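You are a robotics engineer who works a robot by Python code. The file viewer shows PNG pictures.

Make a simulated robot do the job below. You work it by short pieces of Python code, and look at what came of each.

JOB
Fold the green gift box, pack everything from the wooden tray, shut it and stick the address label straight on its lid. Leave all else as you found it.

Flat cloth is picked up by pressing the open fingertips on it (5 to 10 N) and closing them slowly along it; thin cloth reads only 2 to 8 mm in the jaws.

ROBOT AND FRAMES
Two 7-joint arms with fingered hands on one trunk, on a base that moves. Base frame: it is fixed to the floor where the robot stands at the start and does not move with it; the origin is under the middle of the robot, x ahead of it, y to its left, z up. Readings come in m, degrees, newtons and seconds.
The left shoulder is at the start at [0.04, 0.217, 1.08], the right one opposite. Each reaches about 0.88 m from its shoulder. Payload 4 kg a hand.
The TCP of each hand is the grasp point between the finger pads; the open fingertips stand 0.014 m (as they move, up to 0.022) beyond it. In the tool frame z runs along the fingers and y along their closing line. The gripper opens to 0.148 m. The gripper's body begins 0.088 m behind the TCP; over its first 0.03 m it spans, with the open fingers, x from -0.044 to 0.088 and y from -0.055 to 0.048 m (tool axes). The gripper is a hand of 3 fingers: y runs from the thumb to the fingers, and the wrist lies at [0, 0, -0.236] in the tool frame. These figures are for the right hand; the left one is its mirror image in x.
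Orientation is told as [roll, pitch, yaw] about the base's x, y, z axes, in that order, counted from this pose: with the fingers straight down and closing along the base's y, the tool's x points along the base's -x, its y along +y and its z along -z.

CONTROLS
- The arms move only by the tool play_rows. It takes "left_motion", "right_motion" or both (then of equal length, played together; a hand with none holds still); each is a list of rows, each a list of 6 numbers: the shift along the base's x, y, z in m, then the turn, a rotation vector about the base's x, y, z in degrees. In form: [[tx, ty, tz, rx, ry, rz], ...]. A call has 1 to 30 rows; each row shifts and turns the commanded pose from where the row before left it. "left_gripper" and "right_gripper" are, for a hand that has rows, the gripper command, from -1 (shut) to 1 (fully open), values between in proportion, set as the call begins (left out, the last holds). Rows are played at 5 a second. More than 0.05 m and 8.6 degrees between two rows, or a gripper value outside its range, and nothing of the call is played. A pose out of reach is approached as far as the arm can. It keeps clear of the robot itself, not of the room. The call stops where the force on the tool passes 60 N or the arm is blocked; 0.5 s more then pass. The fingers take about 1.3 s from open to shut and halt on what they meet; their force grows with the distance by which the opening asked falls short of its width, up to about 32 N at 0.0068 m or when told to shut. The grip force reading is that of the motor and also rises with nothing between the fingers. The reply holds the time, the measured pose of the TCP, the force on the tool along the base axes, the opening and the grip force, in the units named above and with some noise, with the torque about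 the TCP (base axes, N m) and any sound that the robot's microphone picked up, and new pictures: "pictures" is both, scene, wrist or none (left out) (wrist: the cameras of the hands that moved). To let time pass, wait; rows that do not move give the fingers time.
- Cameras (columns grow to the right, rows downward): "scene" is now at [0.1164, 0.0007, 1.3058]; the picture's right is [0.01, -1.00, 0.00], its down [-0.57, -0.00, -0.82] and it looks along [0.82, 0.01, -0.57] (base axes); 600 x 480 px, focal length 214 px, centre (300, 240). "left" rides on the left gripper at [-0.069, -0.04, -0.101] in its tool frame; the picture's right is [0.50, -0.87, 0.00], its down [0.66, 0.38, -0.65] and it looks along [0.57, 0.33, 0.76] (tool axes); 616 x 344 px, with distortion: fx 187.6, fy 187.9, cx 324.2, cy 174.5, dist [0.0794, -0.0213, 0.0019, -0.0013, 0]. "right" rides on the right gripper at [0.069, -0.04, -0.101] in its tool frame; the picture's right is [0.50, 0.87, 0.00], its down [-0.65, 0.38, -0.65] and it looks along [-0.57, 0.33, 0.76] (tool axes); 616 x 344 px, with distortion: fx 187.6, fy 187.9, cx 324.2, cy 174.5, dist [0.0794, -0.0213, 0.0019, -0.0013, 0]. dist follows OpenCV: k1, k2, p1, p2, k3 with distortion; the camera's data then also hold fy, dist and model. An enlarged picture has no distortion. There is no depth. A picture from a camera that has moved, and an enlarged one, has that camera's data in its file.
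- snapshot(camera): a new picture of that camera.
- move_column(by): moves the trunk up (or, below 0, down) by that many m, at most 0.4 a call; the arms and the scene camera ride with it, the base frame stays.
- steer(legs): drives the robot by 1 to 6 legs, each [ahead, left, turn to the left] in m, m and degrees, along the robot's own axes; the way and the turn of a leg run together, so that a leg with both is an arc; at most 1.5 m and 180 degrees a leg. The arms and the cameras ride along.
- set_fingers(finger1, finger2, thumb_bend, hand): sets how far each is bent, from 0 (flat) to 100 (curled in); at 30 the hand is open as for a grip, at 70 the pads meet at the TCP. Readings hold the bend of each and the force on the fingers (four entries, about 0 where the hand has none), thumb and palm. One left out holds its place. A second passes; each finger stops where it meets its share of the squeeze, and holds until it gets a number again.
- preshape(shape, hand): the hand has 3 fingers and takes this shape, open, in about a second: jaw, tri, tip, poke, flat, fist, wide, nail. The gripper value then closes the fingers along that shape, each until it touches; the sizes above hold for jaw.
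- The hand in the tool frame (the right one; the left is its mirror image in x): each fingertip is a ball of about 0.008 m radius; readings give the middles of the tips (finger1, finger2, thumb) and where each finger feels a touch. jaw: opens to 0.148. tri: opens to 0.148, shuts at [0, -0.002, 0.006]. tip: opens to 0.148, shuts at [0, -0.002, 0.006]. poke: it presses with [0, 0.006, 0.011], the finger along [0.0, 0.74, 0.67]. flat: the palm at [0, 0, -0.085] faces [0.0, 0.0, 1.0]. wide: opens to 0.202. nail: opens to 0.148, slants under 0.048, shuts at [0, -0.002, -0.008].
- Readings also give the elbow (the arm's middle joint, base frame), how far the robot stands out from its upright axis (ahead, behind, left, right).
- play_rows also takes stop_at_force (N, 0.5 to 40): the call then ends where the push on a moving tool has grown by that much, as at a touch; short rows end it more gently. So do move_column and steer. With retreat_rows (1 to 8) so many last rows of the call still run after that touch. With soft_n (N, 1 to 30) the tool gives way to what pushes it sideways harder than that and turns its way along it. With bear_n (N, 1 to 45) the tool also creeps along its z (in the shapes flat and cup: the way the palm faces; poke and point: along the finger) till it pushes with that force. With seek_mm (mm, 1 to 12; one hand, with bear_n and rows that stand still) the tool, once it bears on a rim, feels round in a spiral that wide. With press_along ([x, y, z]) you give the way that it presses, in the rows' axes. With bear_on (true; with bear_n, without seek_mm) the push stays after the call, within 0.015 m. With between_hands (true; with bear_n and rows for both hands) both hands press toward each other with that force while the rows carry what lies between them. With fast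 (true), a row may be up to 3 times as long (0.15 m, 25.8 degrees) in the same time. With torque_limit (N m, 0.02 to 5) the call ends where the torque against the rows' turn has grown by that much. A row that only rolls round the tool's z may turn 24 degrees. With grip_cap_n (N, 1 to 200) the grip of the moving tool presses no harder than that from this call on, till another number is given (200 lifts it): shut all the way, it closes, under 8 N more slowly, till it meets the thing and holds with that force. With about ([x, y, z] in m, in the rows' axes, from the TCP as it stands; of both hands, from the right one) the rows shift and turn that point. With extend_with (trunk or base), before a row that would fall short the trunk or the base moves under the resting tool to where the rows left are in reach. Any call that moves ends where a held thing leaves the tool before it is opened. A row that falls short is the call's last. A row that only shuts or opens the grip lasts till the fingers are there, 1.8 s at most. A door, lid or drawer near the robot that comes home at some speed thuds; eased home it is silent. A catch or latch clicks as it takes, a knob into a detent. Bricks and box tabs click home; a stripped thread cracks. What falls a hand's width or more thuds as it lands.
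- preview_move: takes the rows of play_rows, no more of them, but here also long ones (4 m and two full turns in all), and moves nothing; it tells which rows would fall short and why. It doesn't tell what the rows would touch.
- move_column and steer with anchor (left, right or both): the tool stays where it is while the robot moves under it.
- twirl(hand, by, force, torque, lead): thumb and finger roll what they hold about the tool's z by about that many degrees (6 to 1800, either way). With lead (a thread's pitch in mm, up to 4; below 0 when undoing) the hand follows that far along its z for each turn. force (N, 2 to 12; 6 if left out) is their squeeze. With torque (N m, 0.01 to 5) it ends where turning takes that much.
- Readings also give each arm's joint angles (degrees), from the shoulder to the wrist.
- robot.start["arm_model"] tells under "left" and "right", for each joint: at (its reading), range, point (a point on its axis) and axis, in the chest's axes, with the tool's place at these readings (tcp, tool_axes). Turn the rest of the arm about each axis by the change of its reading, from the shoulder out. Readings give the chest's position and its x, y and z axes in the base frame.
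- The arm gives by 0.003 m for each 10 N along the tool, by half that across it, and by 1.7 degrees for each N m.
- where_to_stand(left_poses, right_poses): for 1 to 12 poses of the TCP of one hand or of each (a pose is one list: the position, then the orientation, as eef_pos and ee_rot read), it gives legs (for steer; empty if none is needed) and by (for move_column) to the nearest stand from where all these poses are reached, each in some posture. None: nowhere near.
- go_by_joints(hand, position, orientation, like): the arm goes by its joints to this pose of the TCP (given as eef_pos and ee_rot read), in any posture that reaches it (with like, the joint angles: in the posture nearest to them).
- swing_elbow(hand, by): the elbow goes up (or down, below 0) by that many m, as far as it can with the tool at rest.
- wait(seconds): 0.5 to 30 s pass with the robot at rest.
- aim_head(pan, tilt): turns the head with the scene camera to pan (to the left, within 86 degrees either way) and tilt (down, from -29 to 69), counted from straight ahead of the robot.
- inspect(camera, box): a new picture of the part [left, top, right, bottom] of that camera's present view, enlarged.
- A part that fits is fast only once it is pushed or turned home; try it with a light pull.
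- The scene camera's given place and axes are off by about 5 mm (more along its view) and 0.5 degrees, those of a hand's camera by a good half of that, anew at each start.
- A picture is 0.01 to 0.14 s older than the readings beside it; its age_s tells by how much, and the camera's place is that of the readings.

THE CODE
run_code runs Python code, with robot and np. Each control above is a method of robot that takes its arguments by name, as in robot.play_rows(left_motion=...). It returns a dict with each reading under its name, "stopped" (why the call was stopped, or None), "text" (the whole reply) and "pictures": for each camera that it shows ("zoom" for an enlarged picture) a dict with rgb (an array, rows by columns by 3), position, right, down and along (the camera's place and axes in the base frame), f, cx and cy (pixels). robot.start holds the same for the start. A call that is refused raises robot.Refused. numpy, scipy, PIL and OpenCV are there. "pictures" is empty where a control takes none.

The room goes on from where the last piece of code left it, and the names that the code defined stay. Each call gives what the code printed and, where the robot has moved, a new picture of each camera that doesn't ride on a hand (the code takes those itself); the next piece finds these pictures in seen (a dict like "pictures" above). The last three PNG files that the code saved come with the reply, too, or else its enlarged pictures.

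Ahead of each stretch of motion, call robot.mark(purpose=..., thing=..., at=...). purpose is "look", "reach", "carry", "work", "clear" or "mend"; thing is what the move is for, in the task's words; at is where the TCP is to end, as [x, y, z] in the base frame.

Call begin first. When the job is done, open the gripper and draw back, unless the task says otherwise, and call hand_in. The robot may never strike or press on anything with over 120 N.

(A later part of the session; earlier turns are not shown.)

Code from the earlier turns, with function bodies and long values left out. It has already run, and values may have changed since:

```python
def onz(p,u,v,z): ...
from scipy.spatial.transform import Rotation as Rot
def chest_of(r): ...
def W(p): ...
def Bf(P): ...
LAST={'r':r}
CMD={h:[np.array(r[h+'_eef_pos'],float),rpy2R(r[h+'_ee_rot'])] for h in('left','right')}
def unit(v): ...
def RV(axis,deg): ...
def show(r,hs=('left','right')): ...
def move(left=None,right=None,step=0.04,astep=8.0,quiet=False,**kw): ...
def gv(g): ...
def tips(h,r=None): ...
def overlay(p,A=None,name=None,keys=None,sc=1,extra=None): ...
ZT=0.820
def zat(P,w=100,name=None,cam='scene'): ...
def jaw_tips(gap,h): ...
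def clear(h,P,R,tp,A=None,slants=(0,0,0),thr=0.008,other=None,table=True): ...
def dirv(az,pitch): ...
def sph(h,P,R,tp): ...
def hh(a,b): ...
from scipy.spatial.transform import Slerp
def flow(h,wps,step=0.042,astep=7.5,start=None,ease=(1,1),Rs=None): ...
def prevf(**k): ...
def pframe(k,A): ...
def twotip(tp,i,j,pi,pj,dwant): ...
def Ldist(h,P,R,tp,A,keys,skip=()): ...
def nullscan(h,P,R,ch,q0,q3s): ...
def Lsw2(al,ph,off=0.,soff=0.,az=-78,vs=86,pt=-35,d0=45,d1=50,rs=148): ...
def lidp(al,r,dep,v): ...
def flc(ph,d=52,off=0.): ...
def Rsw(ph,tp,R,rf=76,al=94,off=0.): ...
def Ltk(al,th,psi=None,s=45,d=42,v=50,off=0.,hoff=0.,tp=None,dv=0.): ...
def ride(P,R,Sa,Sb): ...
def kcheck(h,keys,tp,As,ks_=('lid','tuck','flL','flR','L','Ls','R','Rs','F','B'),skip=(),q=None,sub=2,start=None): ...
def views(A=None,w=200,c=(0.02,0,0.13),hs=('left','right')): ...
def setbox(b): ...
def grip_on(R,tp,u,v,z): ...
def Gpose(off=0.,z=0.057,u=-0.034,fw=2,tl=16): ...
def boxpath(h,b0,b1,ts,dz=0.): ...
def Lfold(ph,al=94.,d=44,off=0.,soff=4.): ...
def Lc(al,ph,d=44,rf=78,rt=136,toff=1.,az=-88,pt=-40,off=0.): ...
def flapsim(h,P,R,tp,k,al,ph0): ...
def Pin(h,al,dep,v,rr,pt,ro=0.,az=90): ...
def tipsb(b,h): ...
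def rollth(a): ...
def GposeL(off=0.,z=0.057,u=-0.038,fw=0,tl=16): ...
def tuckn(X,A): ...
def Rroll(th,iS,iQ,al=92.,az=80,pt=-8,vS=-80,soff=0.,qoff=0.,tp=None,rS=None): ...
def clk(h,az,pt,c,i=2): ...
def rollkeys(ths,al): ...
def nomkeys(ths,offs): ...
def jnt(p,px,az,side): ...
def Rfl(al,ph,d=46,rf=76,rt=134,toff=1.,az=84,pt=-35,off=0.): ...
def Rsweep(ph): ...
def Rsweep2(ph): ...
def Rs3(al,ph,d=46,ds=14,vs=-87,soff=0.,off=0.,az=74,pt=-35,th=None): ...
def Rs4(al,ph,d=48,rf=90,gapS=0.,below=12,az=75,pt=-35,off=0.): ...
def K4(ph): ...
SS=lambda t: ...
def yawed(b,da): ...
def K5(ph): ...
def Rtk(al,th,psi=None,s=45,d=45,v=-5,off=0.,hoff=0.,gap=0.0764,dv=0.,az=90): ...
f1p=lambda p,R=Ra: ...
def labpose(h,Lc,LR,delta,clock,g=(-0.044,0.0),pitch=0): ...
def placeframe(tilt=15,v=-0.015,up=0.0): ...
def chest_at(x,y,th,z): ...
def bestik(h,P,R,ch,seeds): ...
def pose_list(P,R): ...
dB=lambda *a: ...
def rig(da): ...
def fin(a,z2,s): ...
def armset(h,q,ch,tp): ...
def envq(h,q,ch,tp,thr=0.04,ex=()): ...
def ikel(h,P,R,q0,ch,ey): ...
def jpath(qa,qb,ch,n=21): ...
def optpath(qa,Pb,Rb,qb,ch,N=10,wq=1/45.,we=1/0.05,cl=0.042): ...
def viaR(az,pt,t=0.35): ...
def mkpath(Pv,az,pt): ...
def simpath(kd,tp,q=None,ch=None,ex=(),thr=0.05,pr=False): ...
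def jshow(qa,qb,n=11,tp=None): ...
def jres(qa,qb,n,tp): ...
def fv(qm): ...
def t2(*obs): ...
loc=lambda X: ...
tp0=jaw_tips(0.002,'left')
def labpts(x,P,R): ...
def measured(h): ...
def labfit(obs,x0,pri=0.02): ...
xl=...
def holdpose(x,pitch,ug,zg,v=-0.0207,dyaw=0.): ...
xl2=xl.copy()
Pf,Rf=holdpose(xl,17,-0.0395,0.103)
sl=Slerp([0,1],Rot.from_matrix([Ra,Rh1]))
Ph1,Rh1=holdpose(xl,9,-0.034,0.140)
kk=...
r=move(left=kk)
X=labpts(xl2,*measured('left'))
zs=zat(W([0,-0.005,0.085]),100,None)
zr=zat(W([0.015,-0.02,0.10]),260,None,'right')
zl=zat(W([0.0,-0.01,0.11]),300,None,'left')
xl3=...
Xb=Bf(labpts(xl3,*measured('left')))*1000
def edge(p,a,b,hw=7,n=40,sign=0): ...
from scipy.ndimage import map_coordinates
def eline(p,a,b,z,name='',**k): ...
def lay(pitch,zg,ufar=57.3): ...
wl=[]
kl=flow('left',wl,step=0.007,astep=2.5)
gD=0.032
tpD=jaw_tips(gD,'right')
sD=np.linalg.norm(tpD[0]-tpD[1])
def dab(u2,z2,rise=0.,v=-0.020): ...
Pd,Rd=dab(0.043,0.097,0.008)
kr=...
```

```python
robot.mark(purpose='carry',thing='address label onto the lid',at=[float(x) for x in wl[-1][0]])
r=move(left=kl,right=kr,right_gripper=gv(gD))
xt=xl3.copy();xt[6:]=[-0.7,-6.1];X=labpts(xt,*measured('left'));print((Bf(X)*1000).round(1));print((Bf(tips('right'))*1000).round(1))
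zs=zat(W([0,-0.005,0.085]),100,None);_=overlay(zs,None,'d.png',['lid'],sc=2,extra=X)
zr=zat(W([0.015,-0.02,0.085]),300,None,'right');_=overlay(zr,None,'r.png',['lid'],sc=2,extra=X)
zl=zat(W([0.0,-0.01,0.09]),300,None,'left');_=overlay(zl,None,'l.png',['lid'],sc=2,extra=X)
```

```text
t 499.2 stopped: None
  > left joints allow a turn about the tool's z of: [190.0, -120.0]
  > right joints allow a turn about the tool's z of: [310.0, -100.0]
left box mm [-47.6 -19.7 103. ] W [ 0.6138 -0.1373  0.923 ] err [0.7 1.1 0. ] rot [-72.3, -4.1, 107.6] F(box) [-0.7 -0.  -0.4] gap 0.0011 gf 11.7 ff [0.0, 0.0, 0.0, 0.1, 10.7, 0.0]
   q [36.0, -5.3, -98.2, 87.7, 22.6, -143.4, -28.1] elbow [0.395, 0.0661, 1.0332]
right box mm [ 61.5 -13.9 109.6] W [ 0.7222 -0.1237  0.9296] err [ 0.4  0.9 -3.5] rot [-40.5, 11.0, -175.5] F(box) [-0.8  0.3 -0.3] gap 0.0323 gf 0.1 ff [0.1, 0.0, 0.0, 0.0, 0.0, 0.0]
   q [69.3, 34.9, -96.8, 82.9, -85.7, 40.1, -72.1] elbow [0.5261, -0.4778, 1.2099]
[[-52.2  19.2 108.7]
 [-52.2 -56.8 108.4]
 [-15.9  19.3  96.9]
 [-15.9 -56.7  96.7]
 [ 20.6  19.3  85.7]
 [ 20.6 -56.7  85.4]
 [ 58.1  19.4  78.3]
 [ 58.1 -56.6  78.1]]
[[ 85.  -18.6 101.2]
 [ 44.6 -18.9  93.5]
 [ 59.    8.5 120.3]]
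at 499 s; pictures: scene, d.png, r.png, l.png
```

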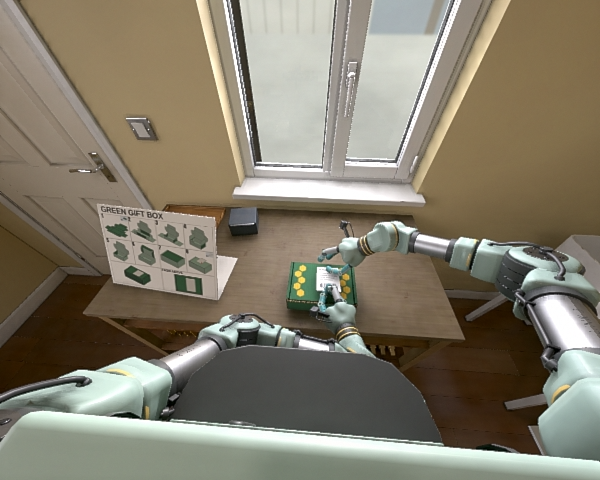

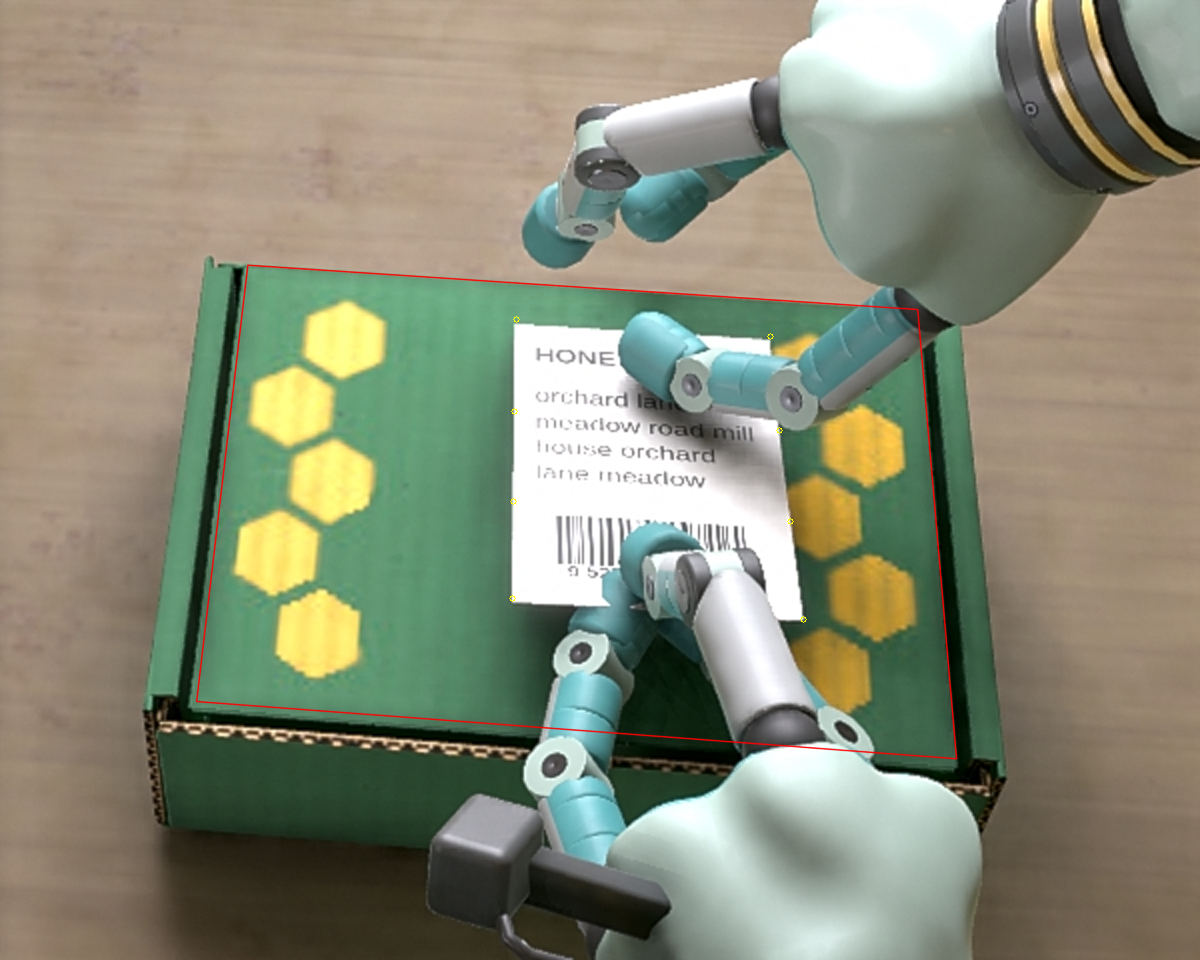

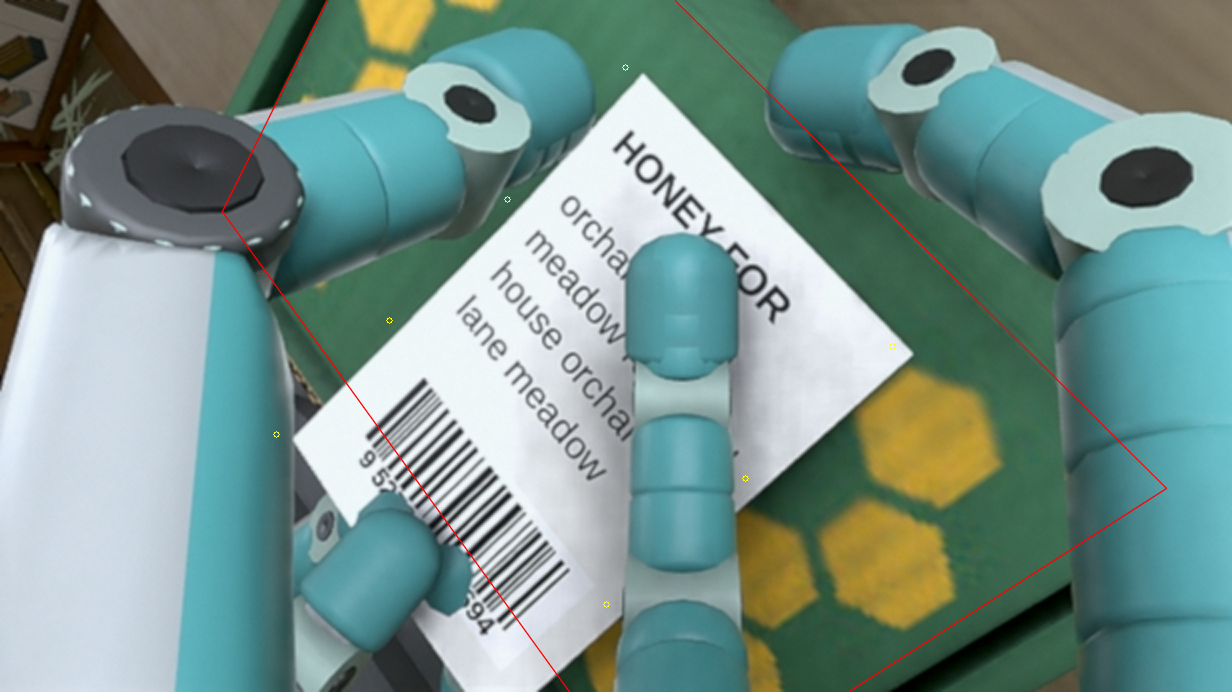

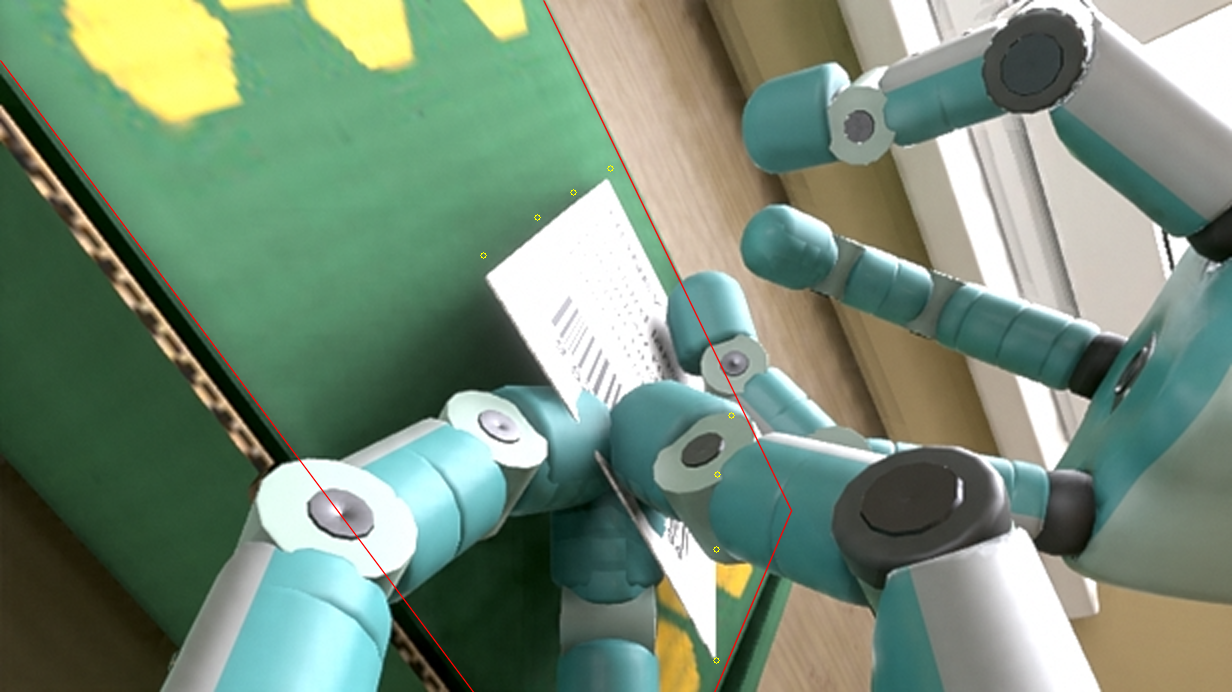

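```python
eline(zs,(255,266),(840,304),0.077,'lid back');eline(zs,(520,324),(625,330),0.0772,'label far L');eline(zs,(700,335),(765,339),0.0772,'label far R')
a=Bf(onz(zs,(514.5)/2-.5,(324.5)/2-.5,ZT+0.0772))*1000;b=Bf(onz(zs,(770.5)/2-.5,(340)/2-.5,ZT+0.0772))*1000;print(a,b,np.degrees(np.arctan2(-(a-b)[0],(a-b)[1])))
a=Bf(onz(zr,(643.5)/2-.5,(73.5)/2-.5,ZT+0.0772))*1000;b=Bf(onz(zr,(914.5)/2-.5,(354.5)/2-.5,ZT+0.0772))*1000;print(a,b,np.degrees(np.arctan2(-(a-b)[0],(a-b)[1])))
```

```text
lid back mid [72.3 10.2] angle -0.13 rms 0.1
label far L mid [57.3  2.3] angle 0.46 rms 0.21
label far R mid [ 57.5 -45.5] angle 0.28 rms 0.14
[56.8805 19.7978 77.2   ] [ 57.4837 -56.6474  77.2   ] 0.4520674508212194
[59.6342 15.869  77.2   ] [ 59.8274 -60.1704  77.2   ] 0.14558426518837328
at 499 s; pictures: none, as the robot has not moved
```

```python
P0,Ra=CMD['right'];Pl,Rl=CMD['left'];Q=RV([0,0,1],-0.5);Fe=W([0.057,-0.019,0.077])
Pl2=Fe+Q@(Pl-Fe)+dB(0.0022,-0.0008,-0.001)
Pe=P0+dB(-0.002,-0.001,-0.019)
robot.mark(purpose='work',thing='address label, far end',at=[float(x) for x in Pe])
r=move(left=[(Pl2,Q@Rl,3)],right=[(Pe,Ra,6)],stop_at_force=5)
print((Bf(tips('right'))*1000).round(1),r.get('right_touch'))
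zs=zat(W([0,-0.005,0.085]),100,None);_=overlay(zs,None,'d.png',['lid'],sc=2)
zl=zat(W([0.0,-0.01,0.09]),300,None,'left');_=overlay(zl,None,'l.png',['lid'],sc=2)
```

```text
t 501.1 stopped: stopped in row 6 (right hand): the force on the tool changed by as much as was asked; the commanded pose now lies on the row's line, as far along as the tool got
  > left joints allow a turn about the tool's z of: [190.0, -120.0]
  > right joints allow a turn about the tool's z of: [310.0, -90.0]
  > stopped in row 6 (right hand): the force on the tool changed by as much as was asked; the commanded pose now lies on the row's line, as far along as the tool got
left box mm [-45.8 -19.5 102.7] W [ 0.6156 -0.137   0.9227] err [0. 0. 0.] rot [-72.2, -4.1, 107.1] F(box) [ 0.3 -0.8 -0.4] gap 0.0011 gf 11.5 ff [0.0, 0.0, 0.0, 0.1, 10.4, 0.0]
   q [36.4, -5.0, -98.7, 88.0, 22.6, -142.8, -28.2] elbow [0.3991, 0.0729, 1.0325]
right box mm [ 61.3 -14.6  97.6] W [ 0.7221 -0.1244  0.9176] err [0. 0. 0.] rot [-40.2, 11.0, -175.4] F(box) [-0.1  0.1  3.8] gap 0.0325 gf 0.1 ff [0.0, 3.4, 0.0, 0.1, 0.0, 0.0]
   q [68.2, 34.3, -96.8, 81.4, -85.7, 39.9, -73.1] elbow [0.5291, -0.4755, 1.2055]
[[ 84.9 -19.3  89.2]
 [ 43.9 -19.5  82.6]
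 [ 58.9   7.8 108.2]] [None, [-0.0235, 0.0163, 0.0103], None]
at 501 s; pictures: scene, d.png, l.png
```

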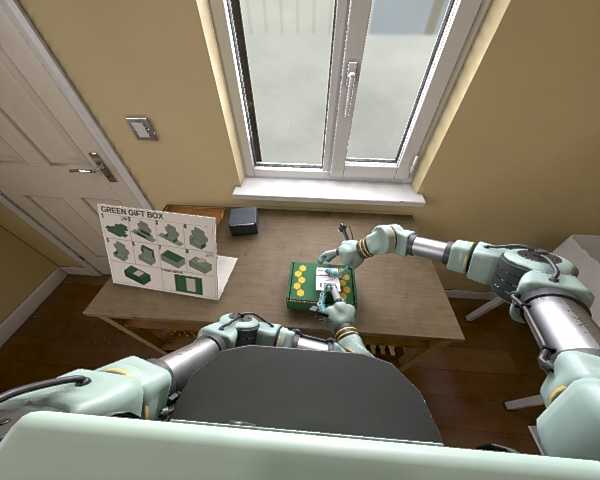

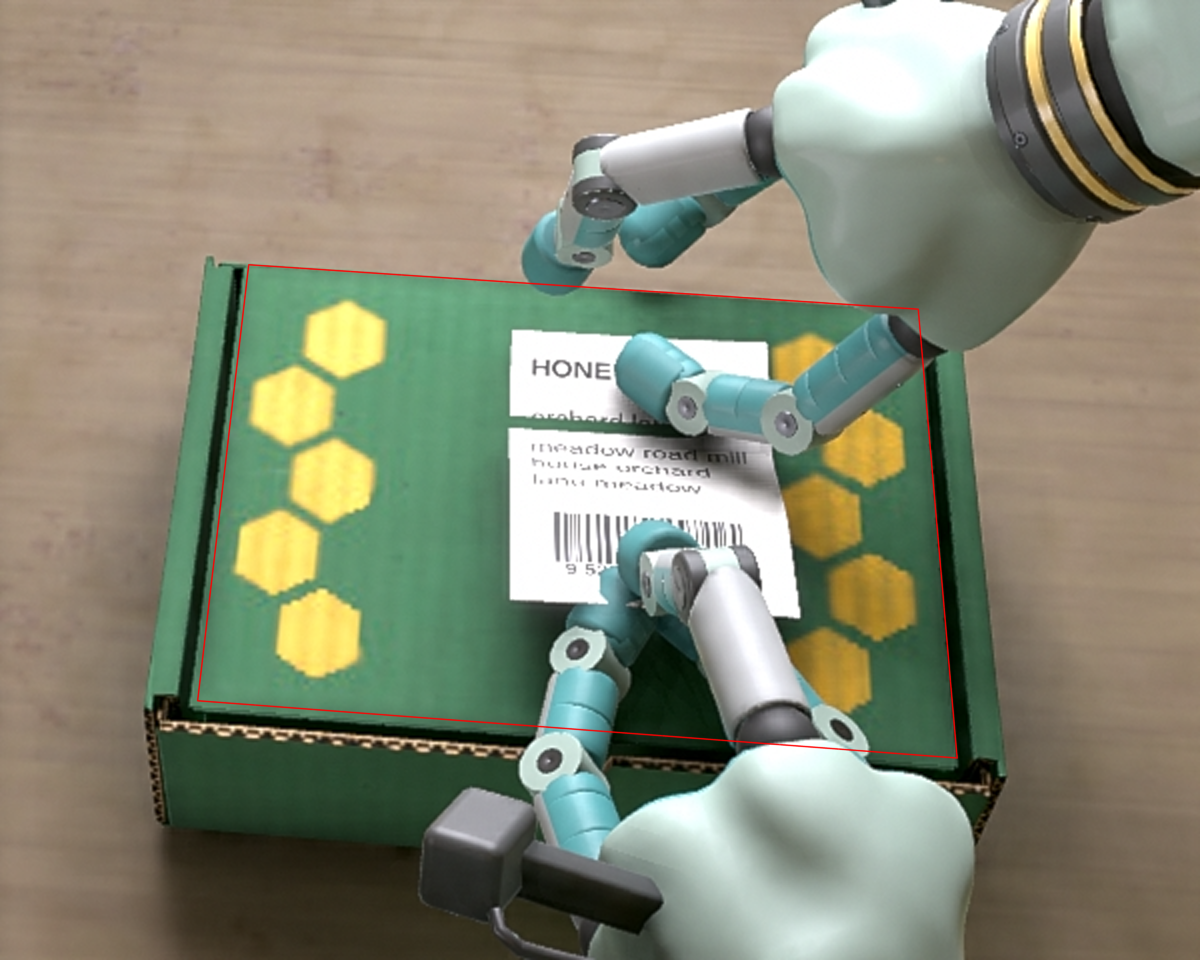

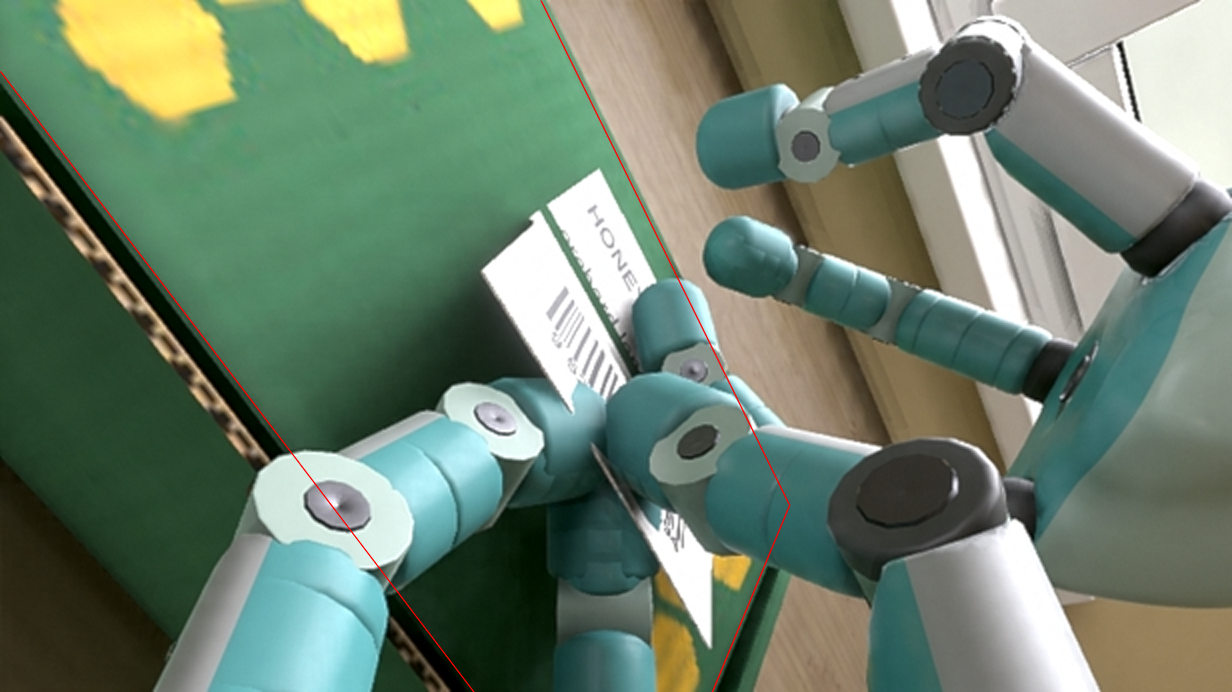

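```python
Pl,Rl=CMD['left'];bk=-unit(Rl[:,2]*[1,1,0]);tpO=jaw_tips(0.018,'left')
kl=[(Pl,Rl,3),(Pl+bk*0.005+[0,0,0.0005],Rl,1),(Pl+bk*0.016+[0,0,0.002],Rl,1),(Pl+bk*0.028+[0,0,0.004],Rl,1),(Pl+bk*0.037+[0,0,0.007],Rl,1)]
for k in kl: print(clear('left',k[0],k[1],tpO,None,thr=0.010))
prevf(left=kl)
```

```text
{'f21-F': 6, 'f22-F': 8, 'f2tip-lid': 9}
{'f21-F': 8, 'f22-F': 8}
{}
{}
{}
every row is in reach
at 501 s; pictures: scene
```

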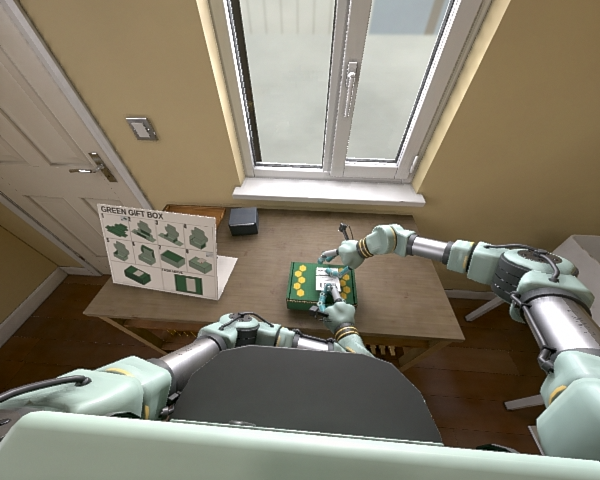

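```python
robot.mark(purpose='clear',thing='address label',at=[float(x) for x in kl[-1][0]])
r=move(left=kl,left_gripper=gv(0.018));show(r,['right'])
zs=zat(W([0,-0.005,0.085]),100,None);_=overlay(zs,None,'d.png',['lid'],sc=2)
zl=zat(W([0.0,-0.01,0.085]),260,None,'left');_=overlay(zl,None,'l.png',['lid'],sc=2)
```

```text
t 504.6 stopped: None
  > left joints allow a turn about the tool's z of: [160.0, -90.0]
left box mm [-81.5 -27.9 107.2] W [ 0.5806 -0.1479  0.9272] err [ 0.1  0.8 -2.5] rot [-72.4, -4.2, 107.2] F(box) [-0.5 -0.2  0. ] gap 0.0184 gf 0.0 ff [0.0, 0.0, 0.0, 0.0, 0.1, 0.0]
   q [31.1, -6.1, -97.3, 90.6, 20.3, -148.2, -28.4] elbow [0.3703, 0.0596, 1.0134]
t 504.6 stopped: None
  > left joints allow a turn about the tool's z of: [160.0, -90.0]
right box mm [ 60.6 -14.4 100.3] W [ 0.7214 -0.1243  0.9203] err [-0.7  0.1  2.7] rot [-40.3, 11.0, -175.5] F(box) [-1.4  0.7  5.9] gap 0.0322 gf 0.1 ff [0.0, 6.4, 0.1, 0.0, 0.1, 0.1]
   q [68.3, 34.3, -96.7, 81.5, -85.6, 40.0, -73.0] elbow [0.5291, -0.4755, 1.2055]
at 505 s; pictures: scene, d.png, l.png
```

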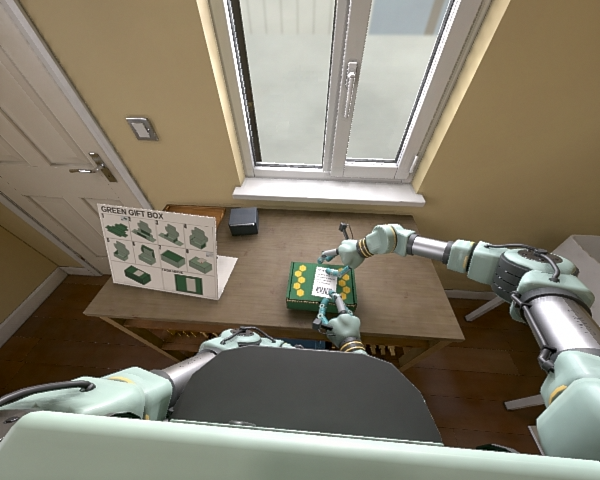

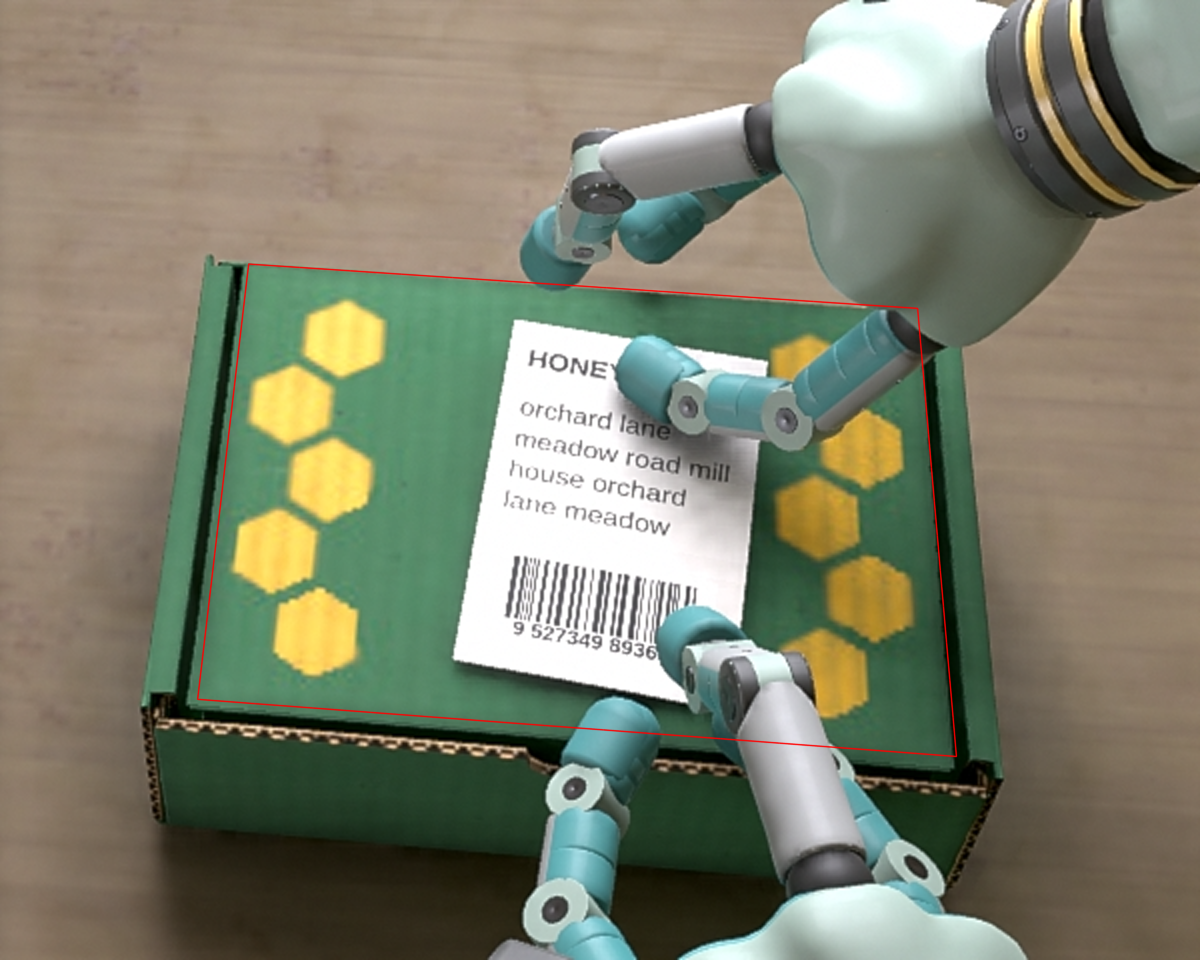

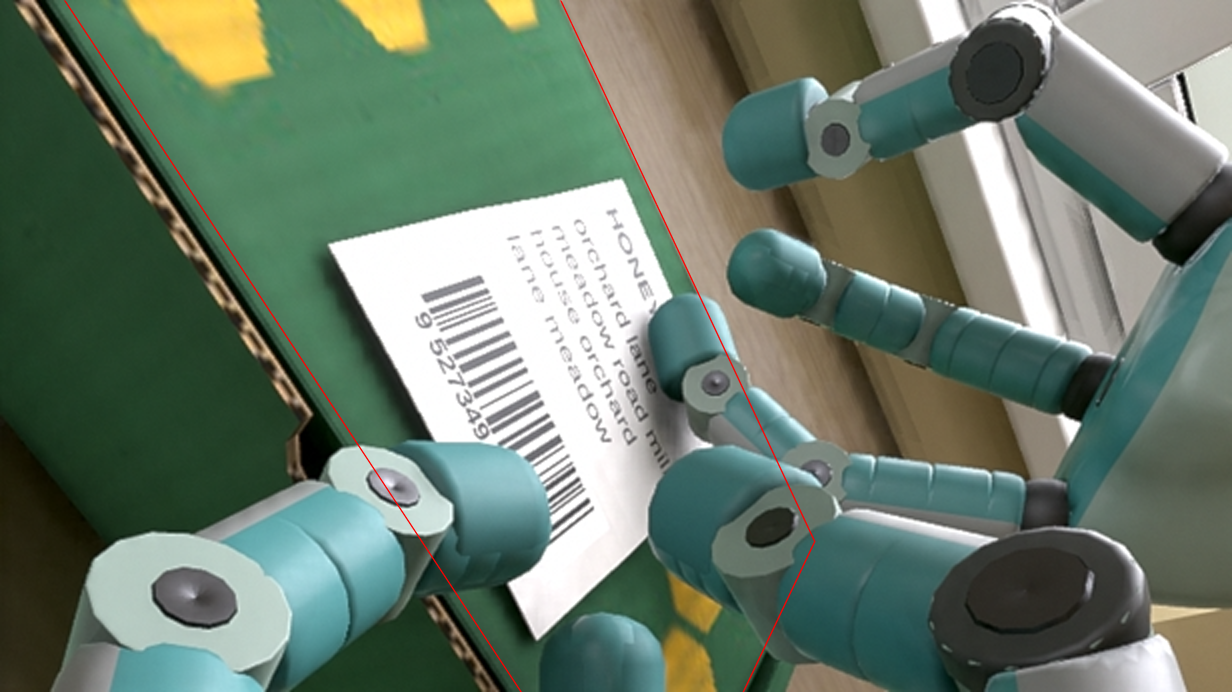

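```python
zr=zat(W([0.015,-0.02,0.08]),300,None,'right');_=overlay(zr,None,'r.png',['lid'],sc=2)
zs2=zat(W([0.0,-0.012,0.078]),48,None);_=overlay(zs2,None,'d.png',['lid'],sc=2)
zl2=zat(W([-0.01,0.015,0.078]),110,None,'left');_=overlay(zl2,None,'l.png',['lid'],sc=2)
```

```text
at 505 s; pictures: r.png, d.png, l.png
```

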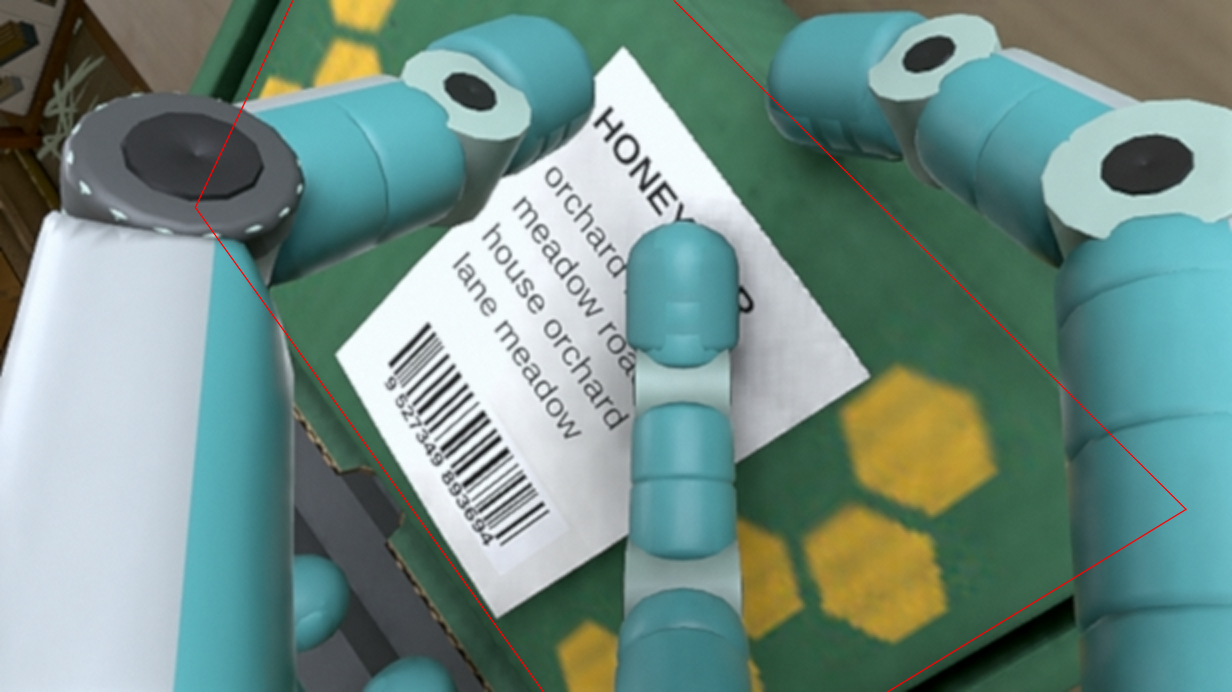

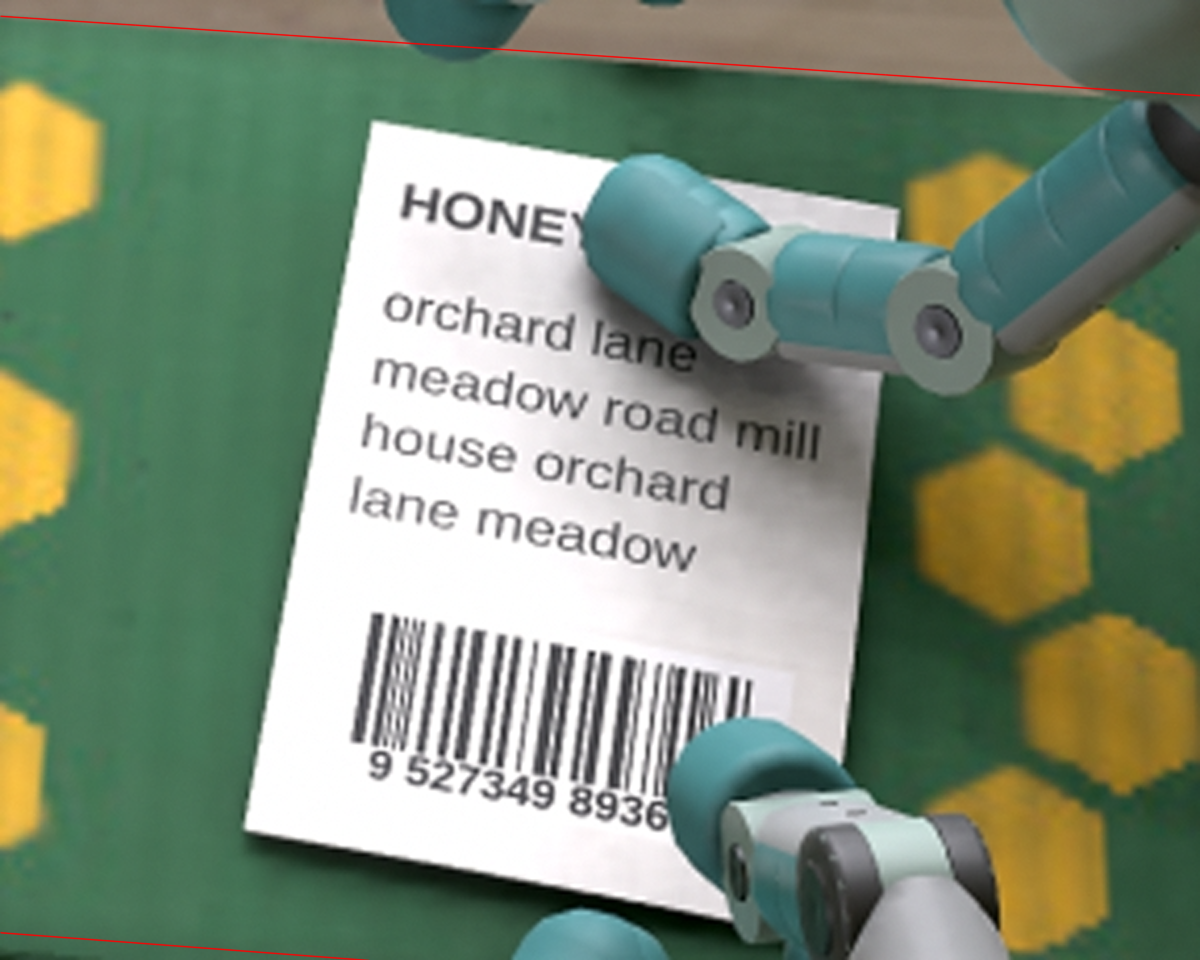

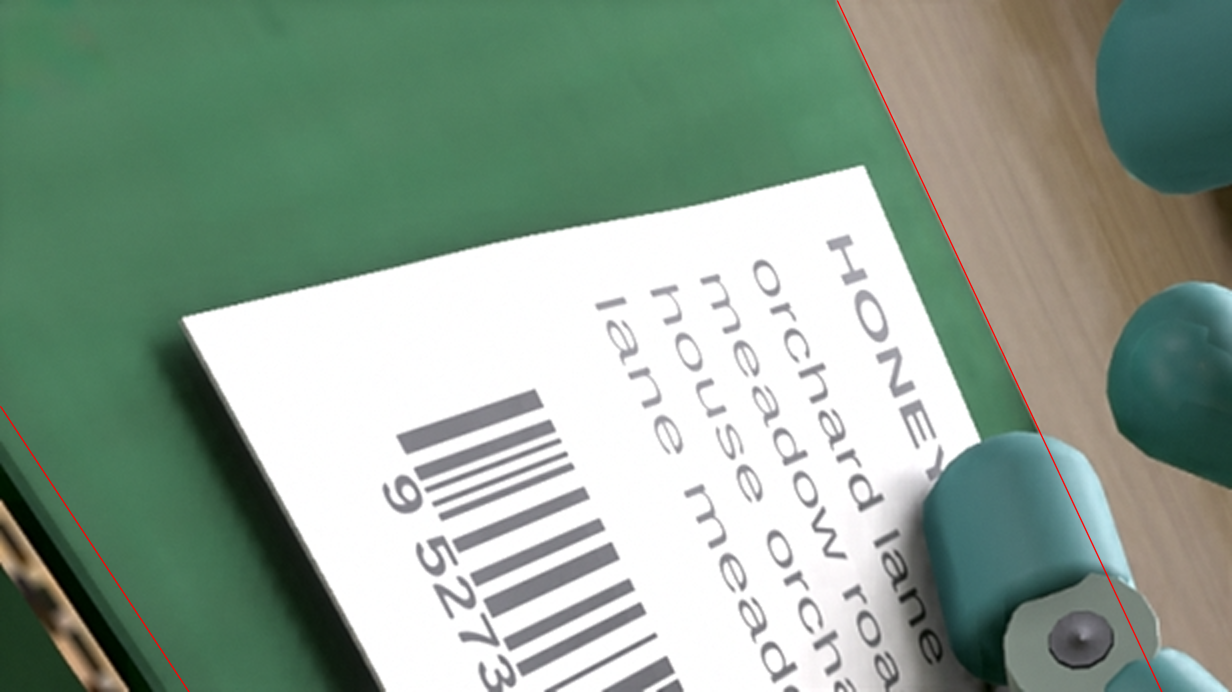

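```python
def lab_yaw(p,a,b,z=0.0772):
    A_=Bf(onz(p,(a[0]+.5)/2-.5,(a[1]+.5)/2-.5,ZT+z))*1000;B_=Bf(onz(p,(b[0]+.5)/2-.5,(b[1]+.5)/2-.5,ZT+z))*1000;print(A_.round(1),B_.round(1),round(np.degrees(np.arctan2(-(A_-B_)[0],(A_-B_)[1])),2))
lab_yaw(zs2,(372,121),(898,210));lab_yaw(zr,(623,46),(870,378));lab_yaw(zr,(336,354),(497,617),0.078)
print(Bf(t2((zs2,(245,829)),(zl2,(182,318)),(zr,(336,354)))[0])*1000,Bf(t2((zs2,(372,121)),(zl2,(864,166)),(zr,(623,46)))[0])*1000)
P0,Ra=CMD['right']
robot.mark(purpose='clear',thing='address label, far end',at=[float(x) for x in P0+[0,0,0.014]])
r=move(right=[(P0+[0,0,0.005],Ra,1),(P0+[0,0,0.014],Ra,1)])
zs2=zat(W([0.0,-0.012,0.078]),48,None);_=overlay(zs2,None,'d.png',['lid'],sc=2)
zl2=zat(W([-0.01,0.015,0.078]),110,None,'left');_=overlay(zl2,None,'l.png',['lid'],sc=2)
```

```text
[57.9 19.7 77.2] [ 48.6 -55.5  77.2] -7.04
[61.6 18.7 77.2] [ 52.  -57.2  77.2] -7.21
[-49.6  31.9  78. ] [-58.  -42.7  78. ] -6.46
[-53.4262  32.3493  74.6432] [60.4306 18.9285 74.7777]
t 506.1 stopped: None
  > right joints allow a turn about the tool's z of: [310.0, -100.0]
right box mm [ 61.1 -15.9 109.4] W [ 0.722  -0.1257  0.9294] err [-0.1 -1.3 -2.2] rot [-40.2, 11.1, -175.4] F(box) [ 0.2 -0.1 -0.1] gap 0.0325 gf 0.0 ff [0.0, 0.1, 0.1, 0.0, 0.0, 0.1]
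   q [69.6, 35.0, -97.1, 83.3, -86.6, 40.3, -71.2] elbow [0.5323, -0.4813, 1.2148]
at 506 s; pictures: scene, d.png, l.png
```

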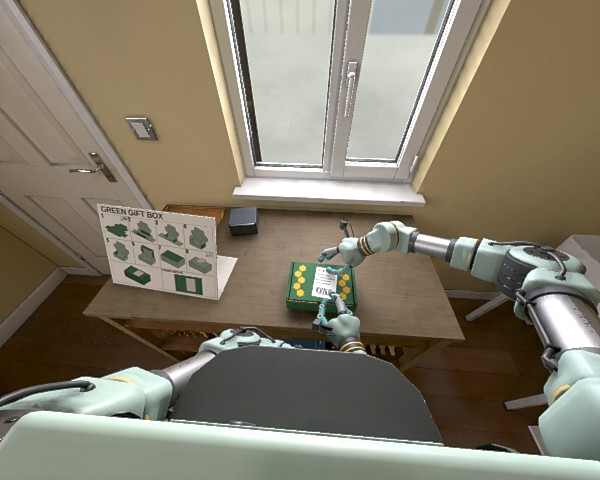

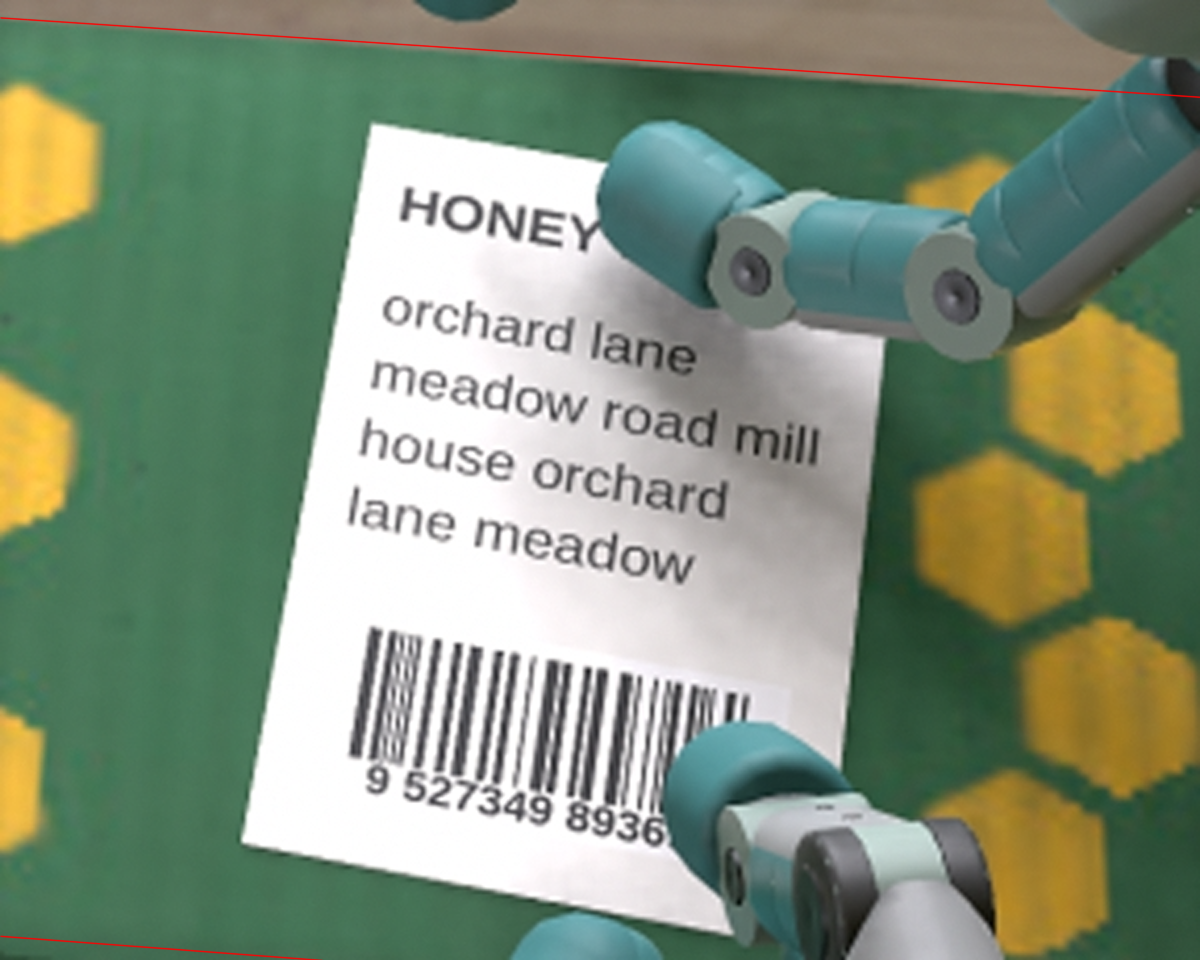

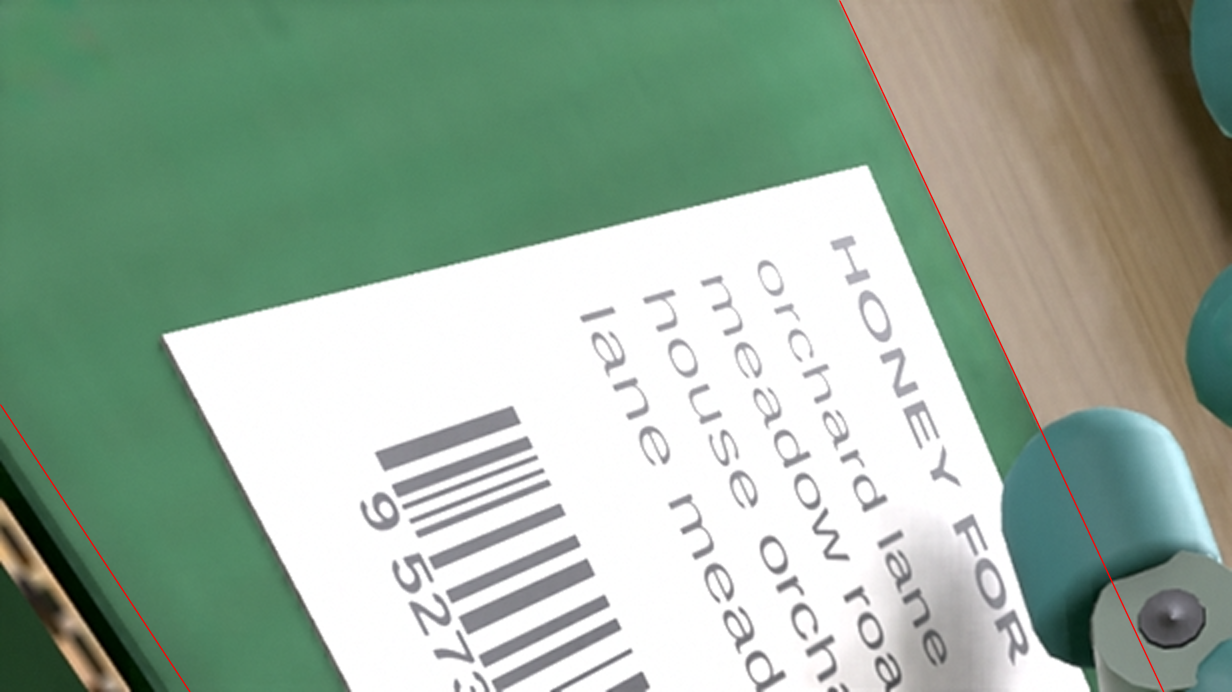

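```python
gE=0.013;tpE=jaw_tips(gE,'right');sE=np.linalg.norm(tpE[0]-tpE[1]);cE=np.array([0.0365,-0.0165,0.087])
dE=unit([np.cos(np.radians(-3.5)),np.sin(np.radians(-3.5)),0.026])
Pe,Re=twotip(tpE,1,0,cE-dE*sE/2,cE+dE*sE/2,dirv(87,-54))
ke=flow('right',[(Pe+[0,0,0.005],Re),(Pe,Re)],step=0.008,astep=3)
print(len(ke),(Bf(Pe+tpE@Re.T)*1000).round(1),clear('right',Pe,Re,tpE,None,thr=0.012),hh(sph('right',Pe,Re,tpE),sph('left',*CMD['left'],tpO)))
robot.mark(purpose='mend',thing='address label, lying askew',at=[float(x) for x in Pe])
r=move(right=ke,right_gripper=gv(gE));print((Bf(tips('right'))*1000).round(1))
r=move(right=[(CMD['right'][0],Re,3)],bear_n=2.5,press_along=[0,0,-1]);print((Bf(tips('right'))*1000).round(1),r.get('right_touch'))
zs2=zat(W([0.0,-0.012,0.078]),48,None);_=overlay(zs2,None,'d.png',['lid'],sc=2)
zl2=zat(W([0.02,-0.005,0.078]),130,None,'left');_=overlay(zl2,None,'l.png',['lid'],sc=2)
```

```text
7 [[ 49.  -17.3  87.3]
 [ 24.  -15.7  86.7]
 [ 37.2   1.1  99.8]] {'f13-lid': 8, 'f1tip-lid': 3, 'f23-lid': 8, 'f2tip-lid': 3} (52, 'f21', 'thtip')
t 508.1 stopped: None
  > right joints allow a turn about the tool's z of: [230.0, -110.0]
right box mm [ 35.7 -13.8  95.6] W [ 0.6965 -0.1255  0.9156] err [-0.7  0.3 -0.5] rot [-36.2, 1.5, -179.7] F(box) [ 0.3  0.4 -0.1] gap 0.0124 gf 0.1 ff [0.0, 0.1, 0.1, 0.0, 0.0, 0.1]
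   q [71.6, 33.5, -101.2, 84.6, -89.4, 44.0, -58.6] elbow [0.5365, -0.4726, 1.2187]
[[ 49.1 -17.   86.5]
 [ 23.1 -15.9  85. ]
 [ 36.7   0.9  99.5]]
t 508.9 stopped: None
  > right joints allow a turn about the tool's z of: [230.0, -110.0]
right box mm [ 35.3 -12.9  94.4] W [ 0.696  -0.1246  0.9144] err [0. 0. 0.] rot [-36.2, 1.5, -179.7] F(box) [ 0.3 -0.5  1.1] gap 0.0124 gf 0.0 ff [0.7, 1.0, 0.0, 0.1, 0.1, 0.0]
   q [71.4, 33.5, -101.1, 84.5, -89.4, 43.9, -58.8] elbow [0.5352, -0.468, 1.221]
[[ 48.6 -16.1  85.3]
 [ 22.8 -14.3  85.3]
 [ 36.3   1.8  98.3]] [[0.0091, 0.0097, 0.0148], [-0.0091, 0.0108, 0.015], None]
at 509 s; pictures: scene, d.png, l.png
```

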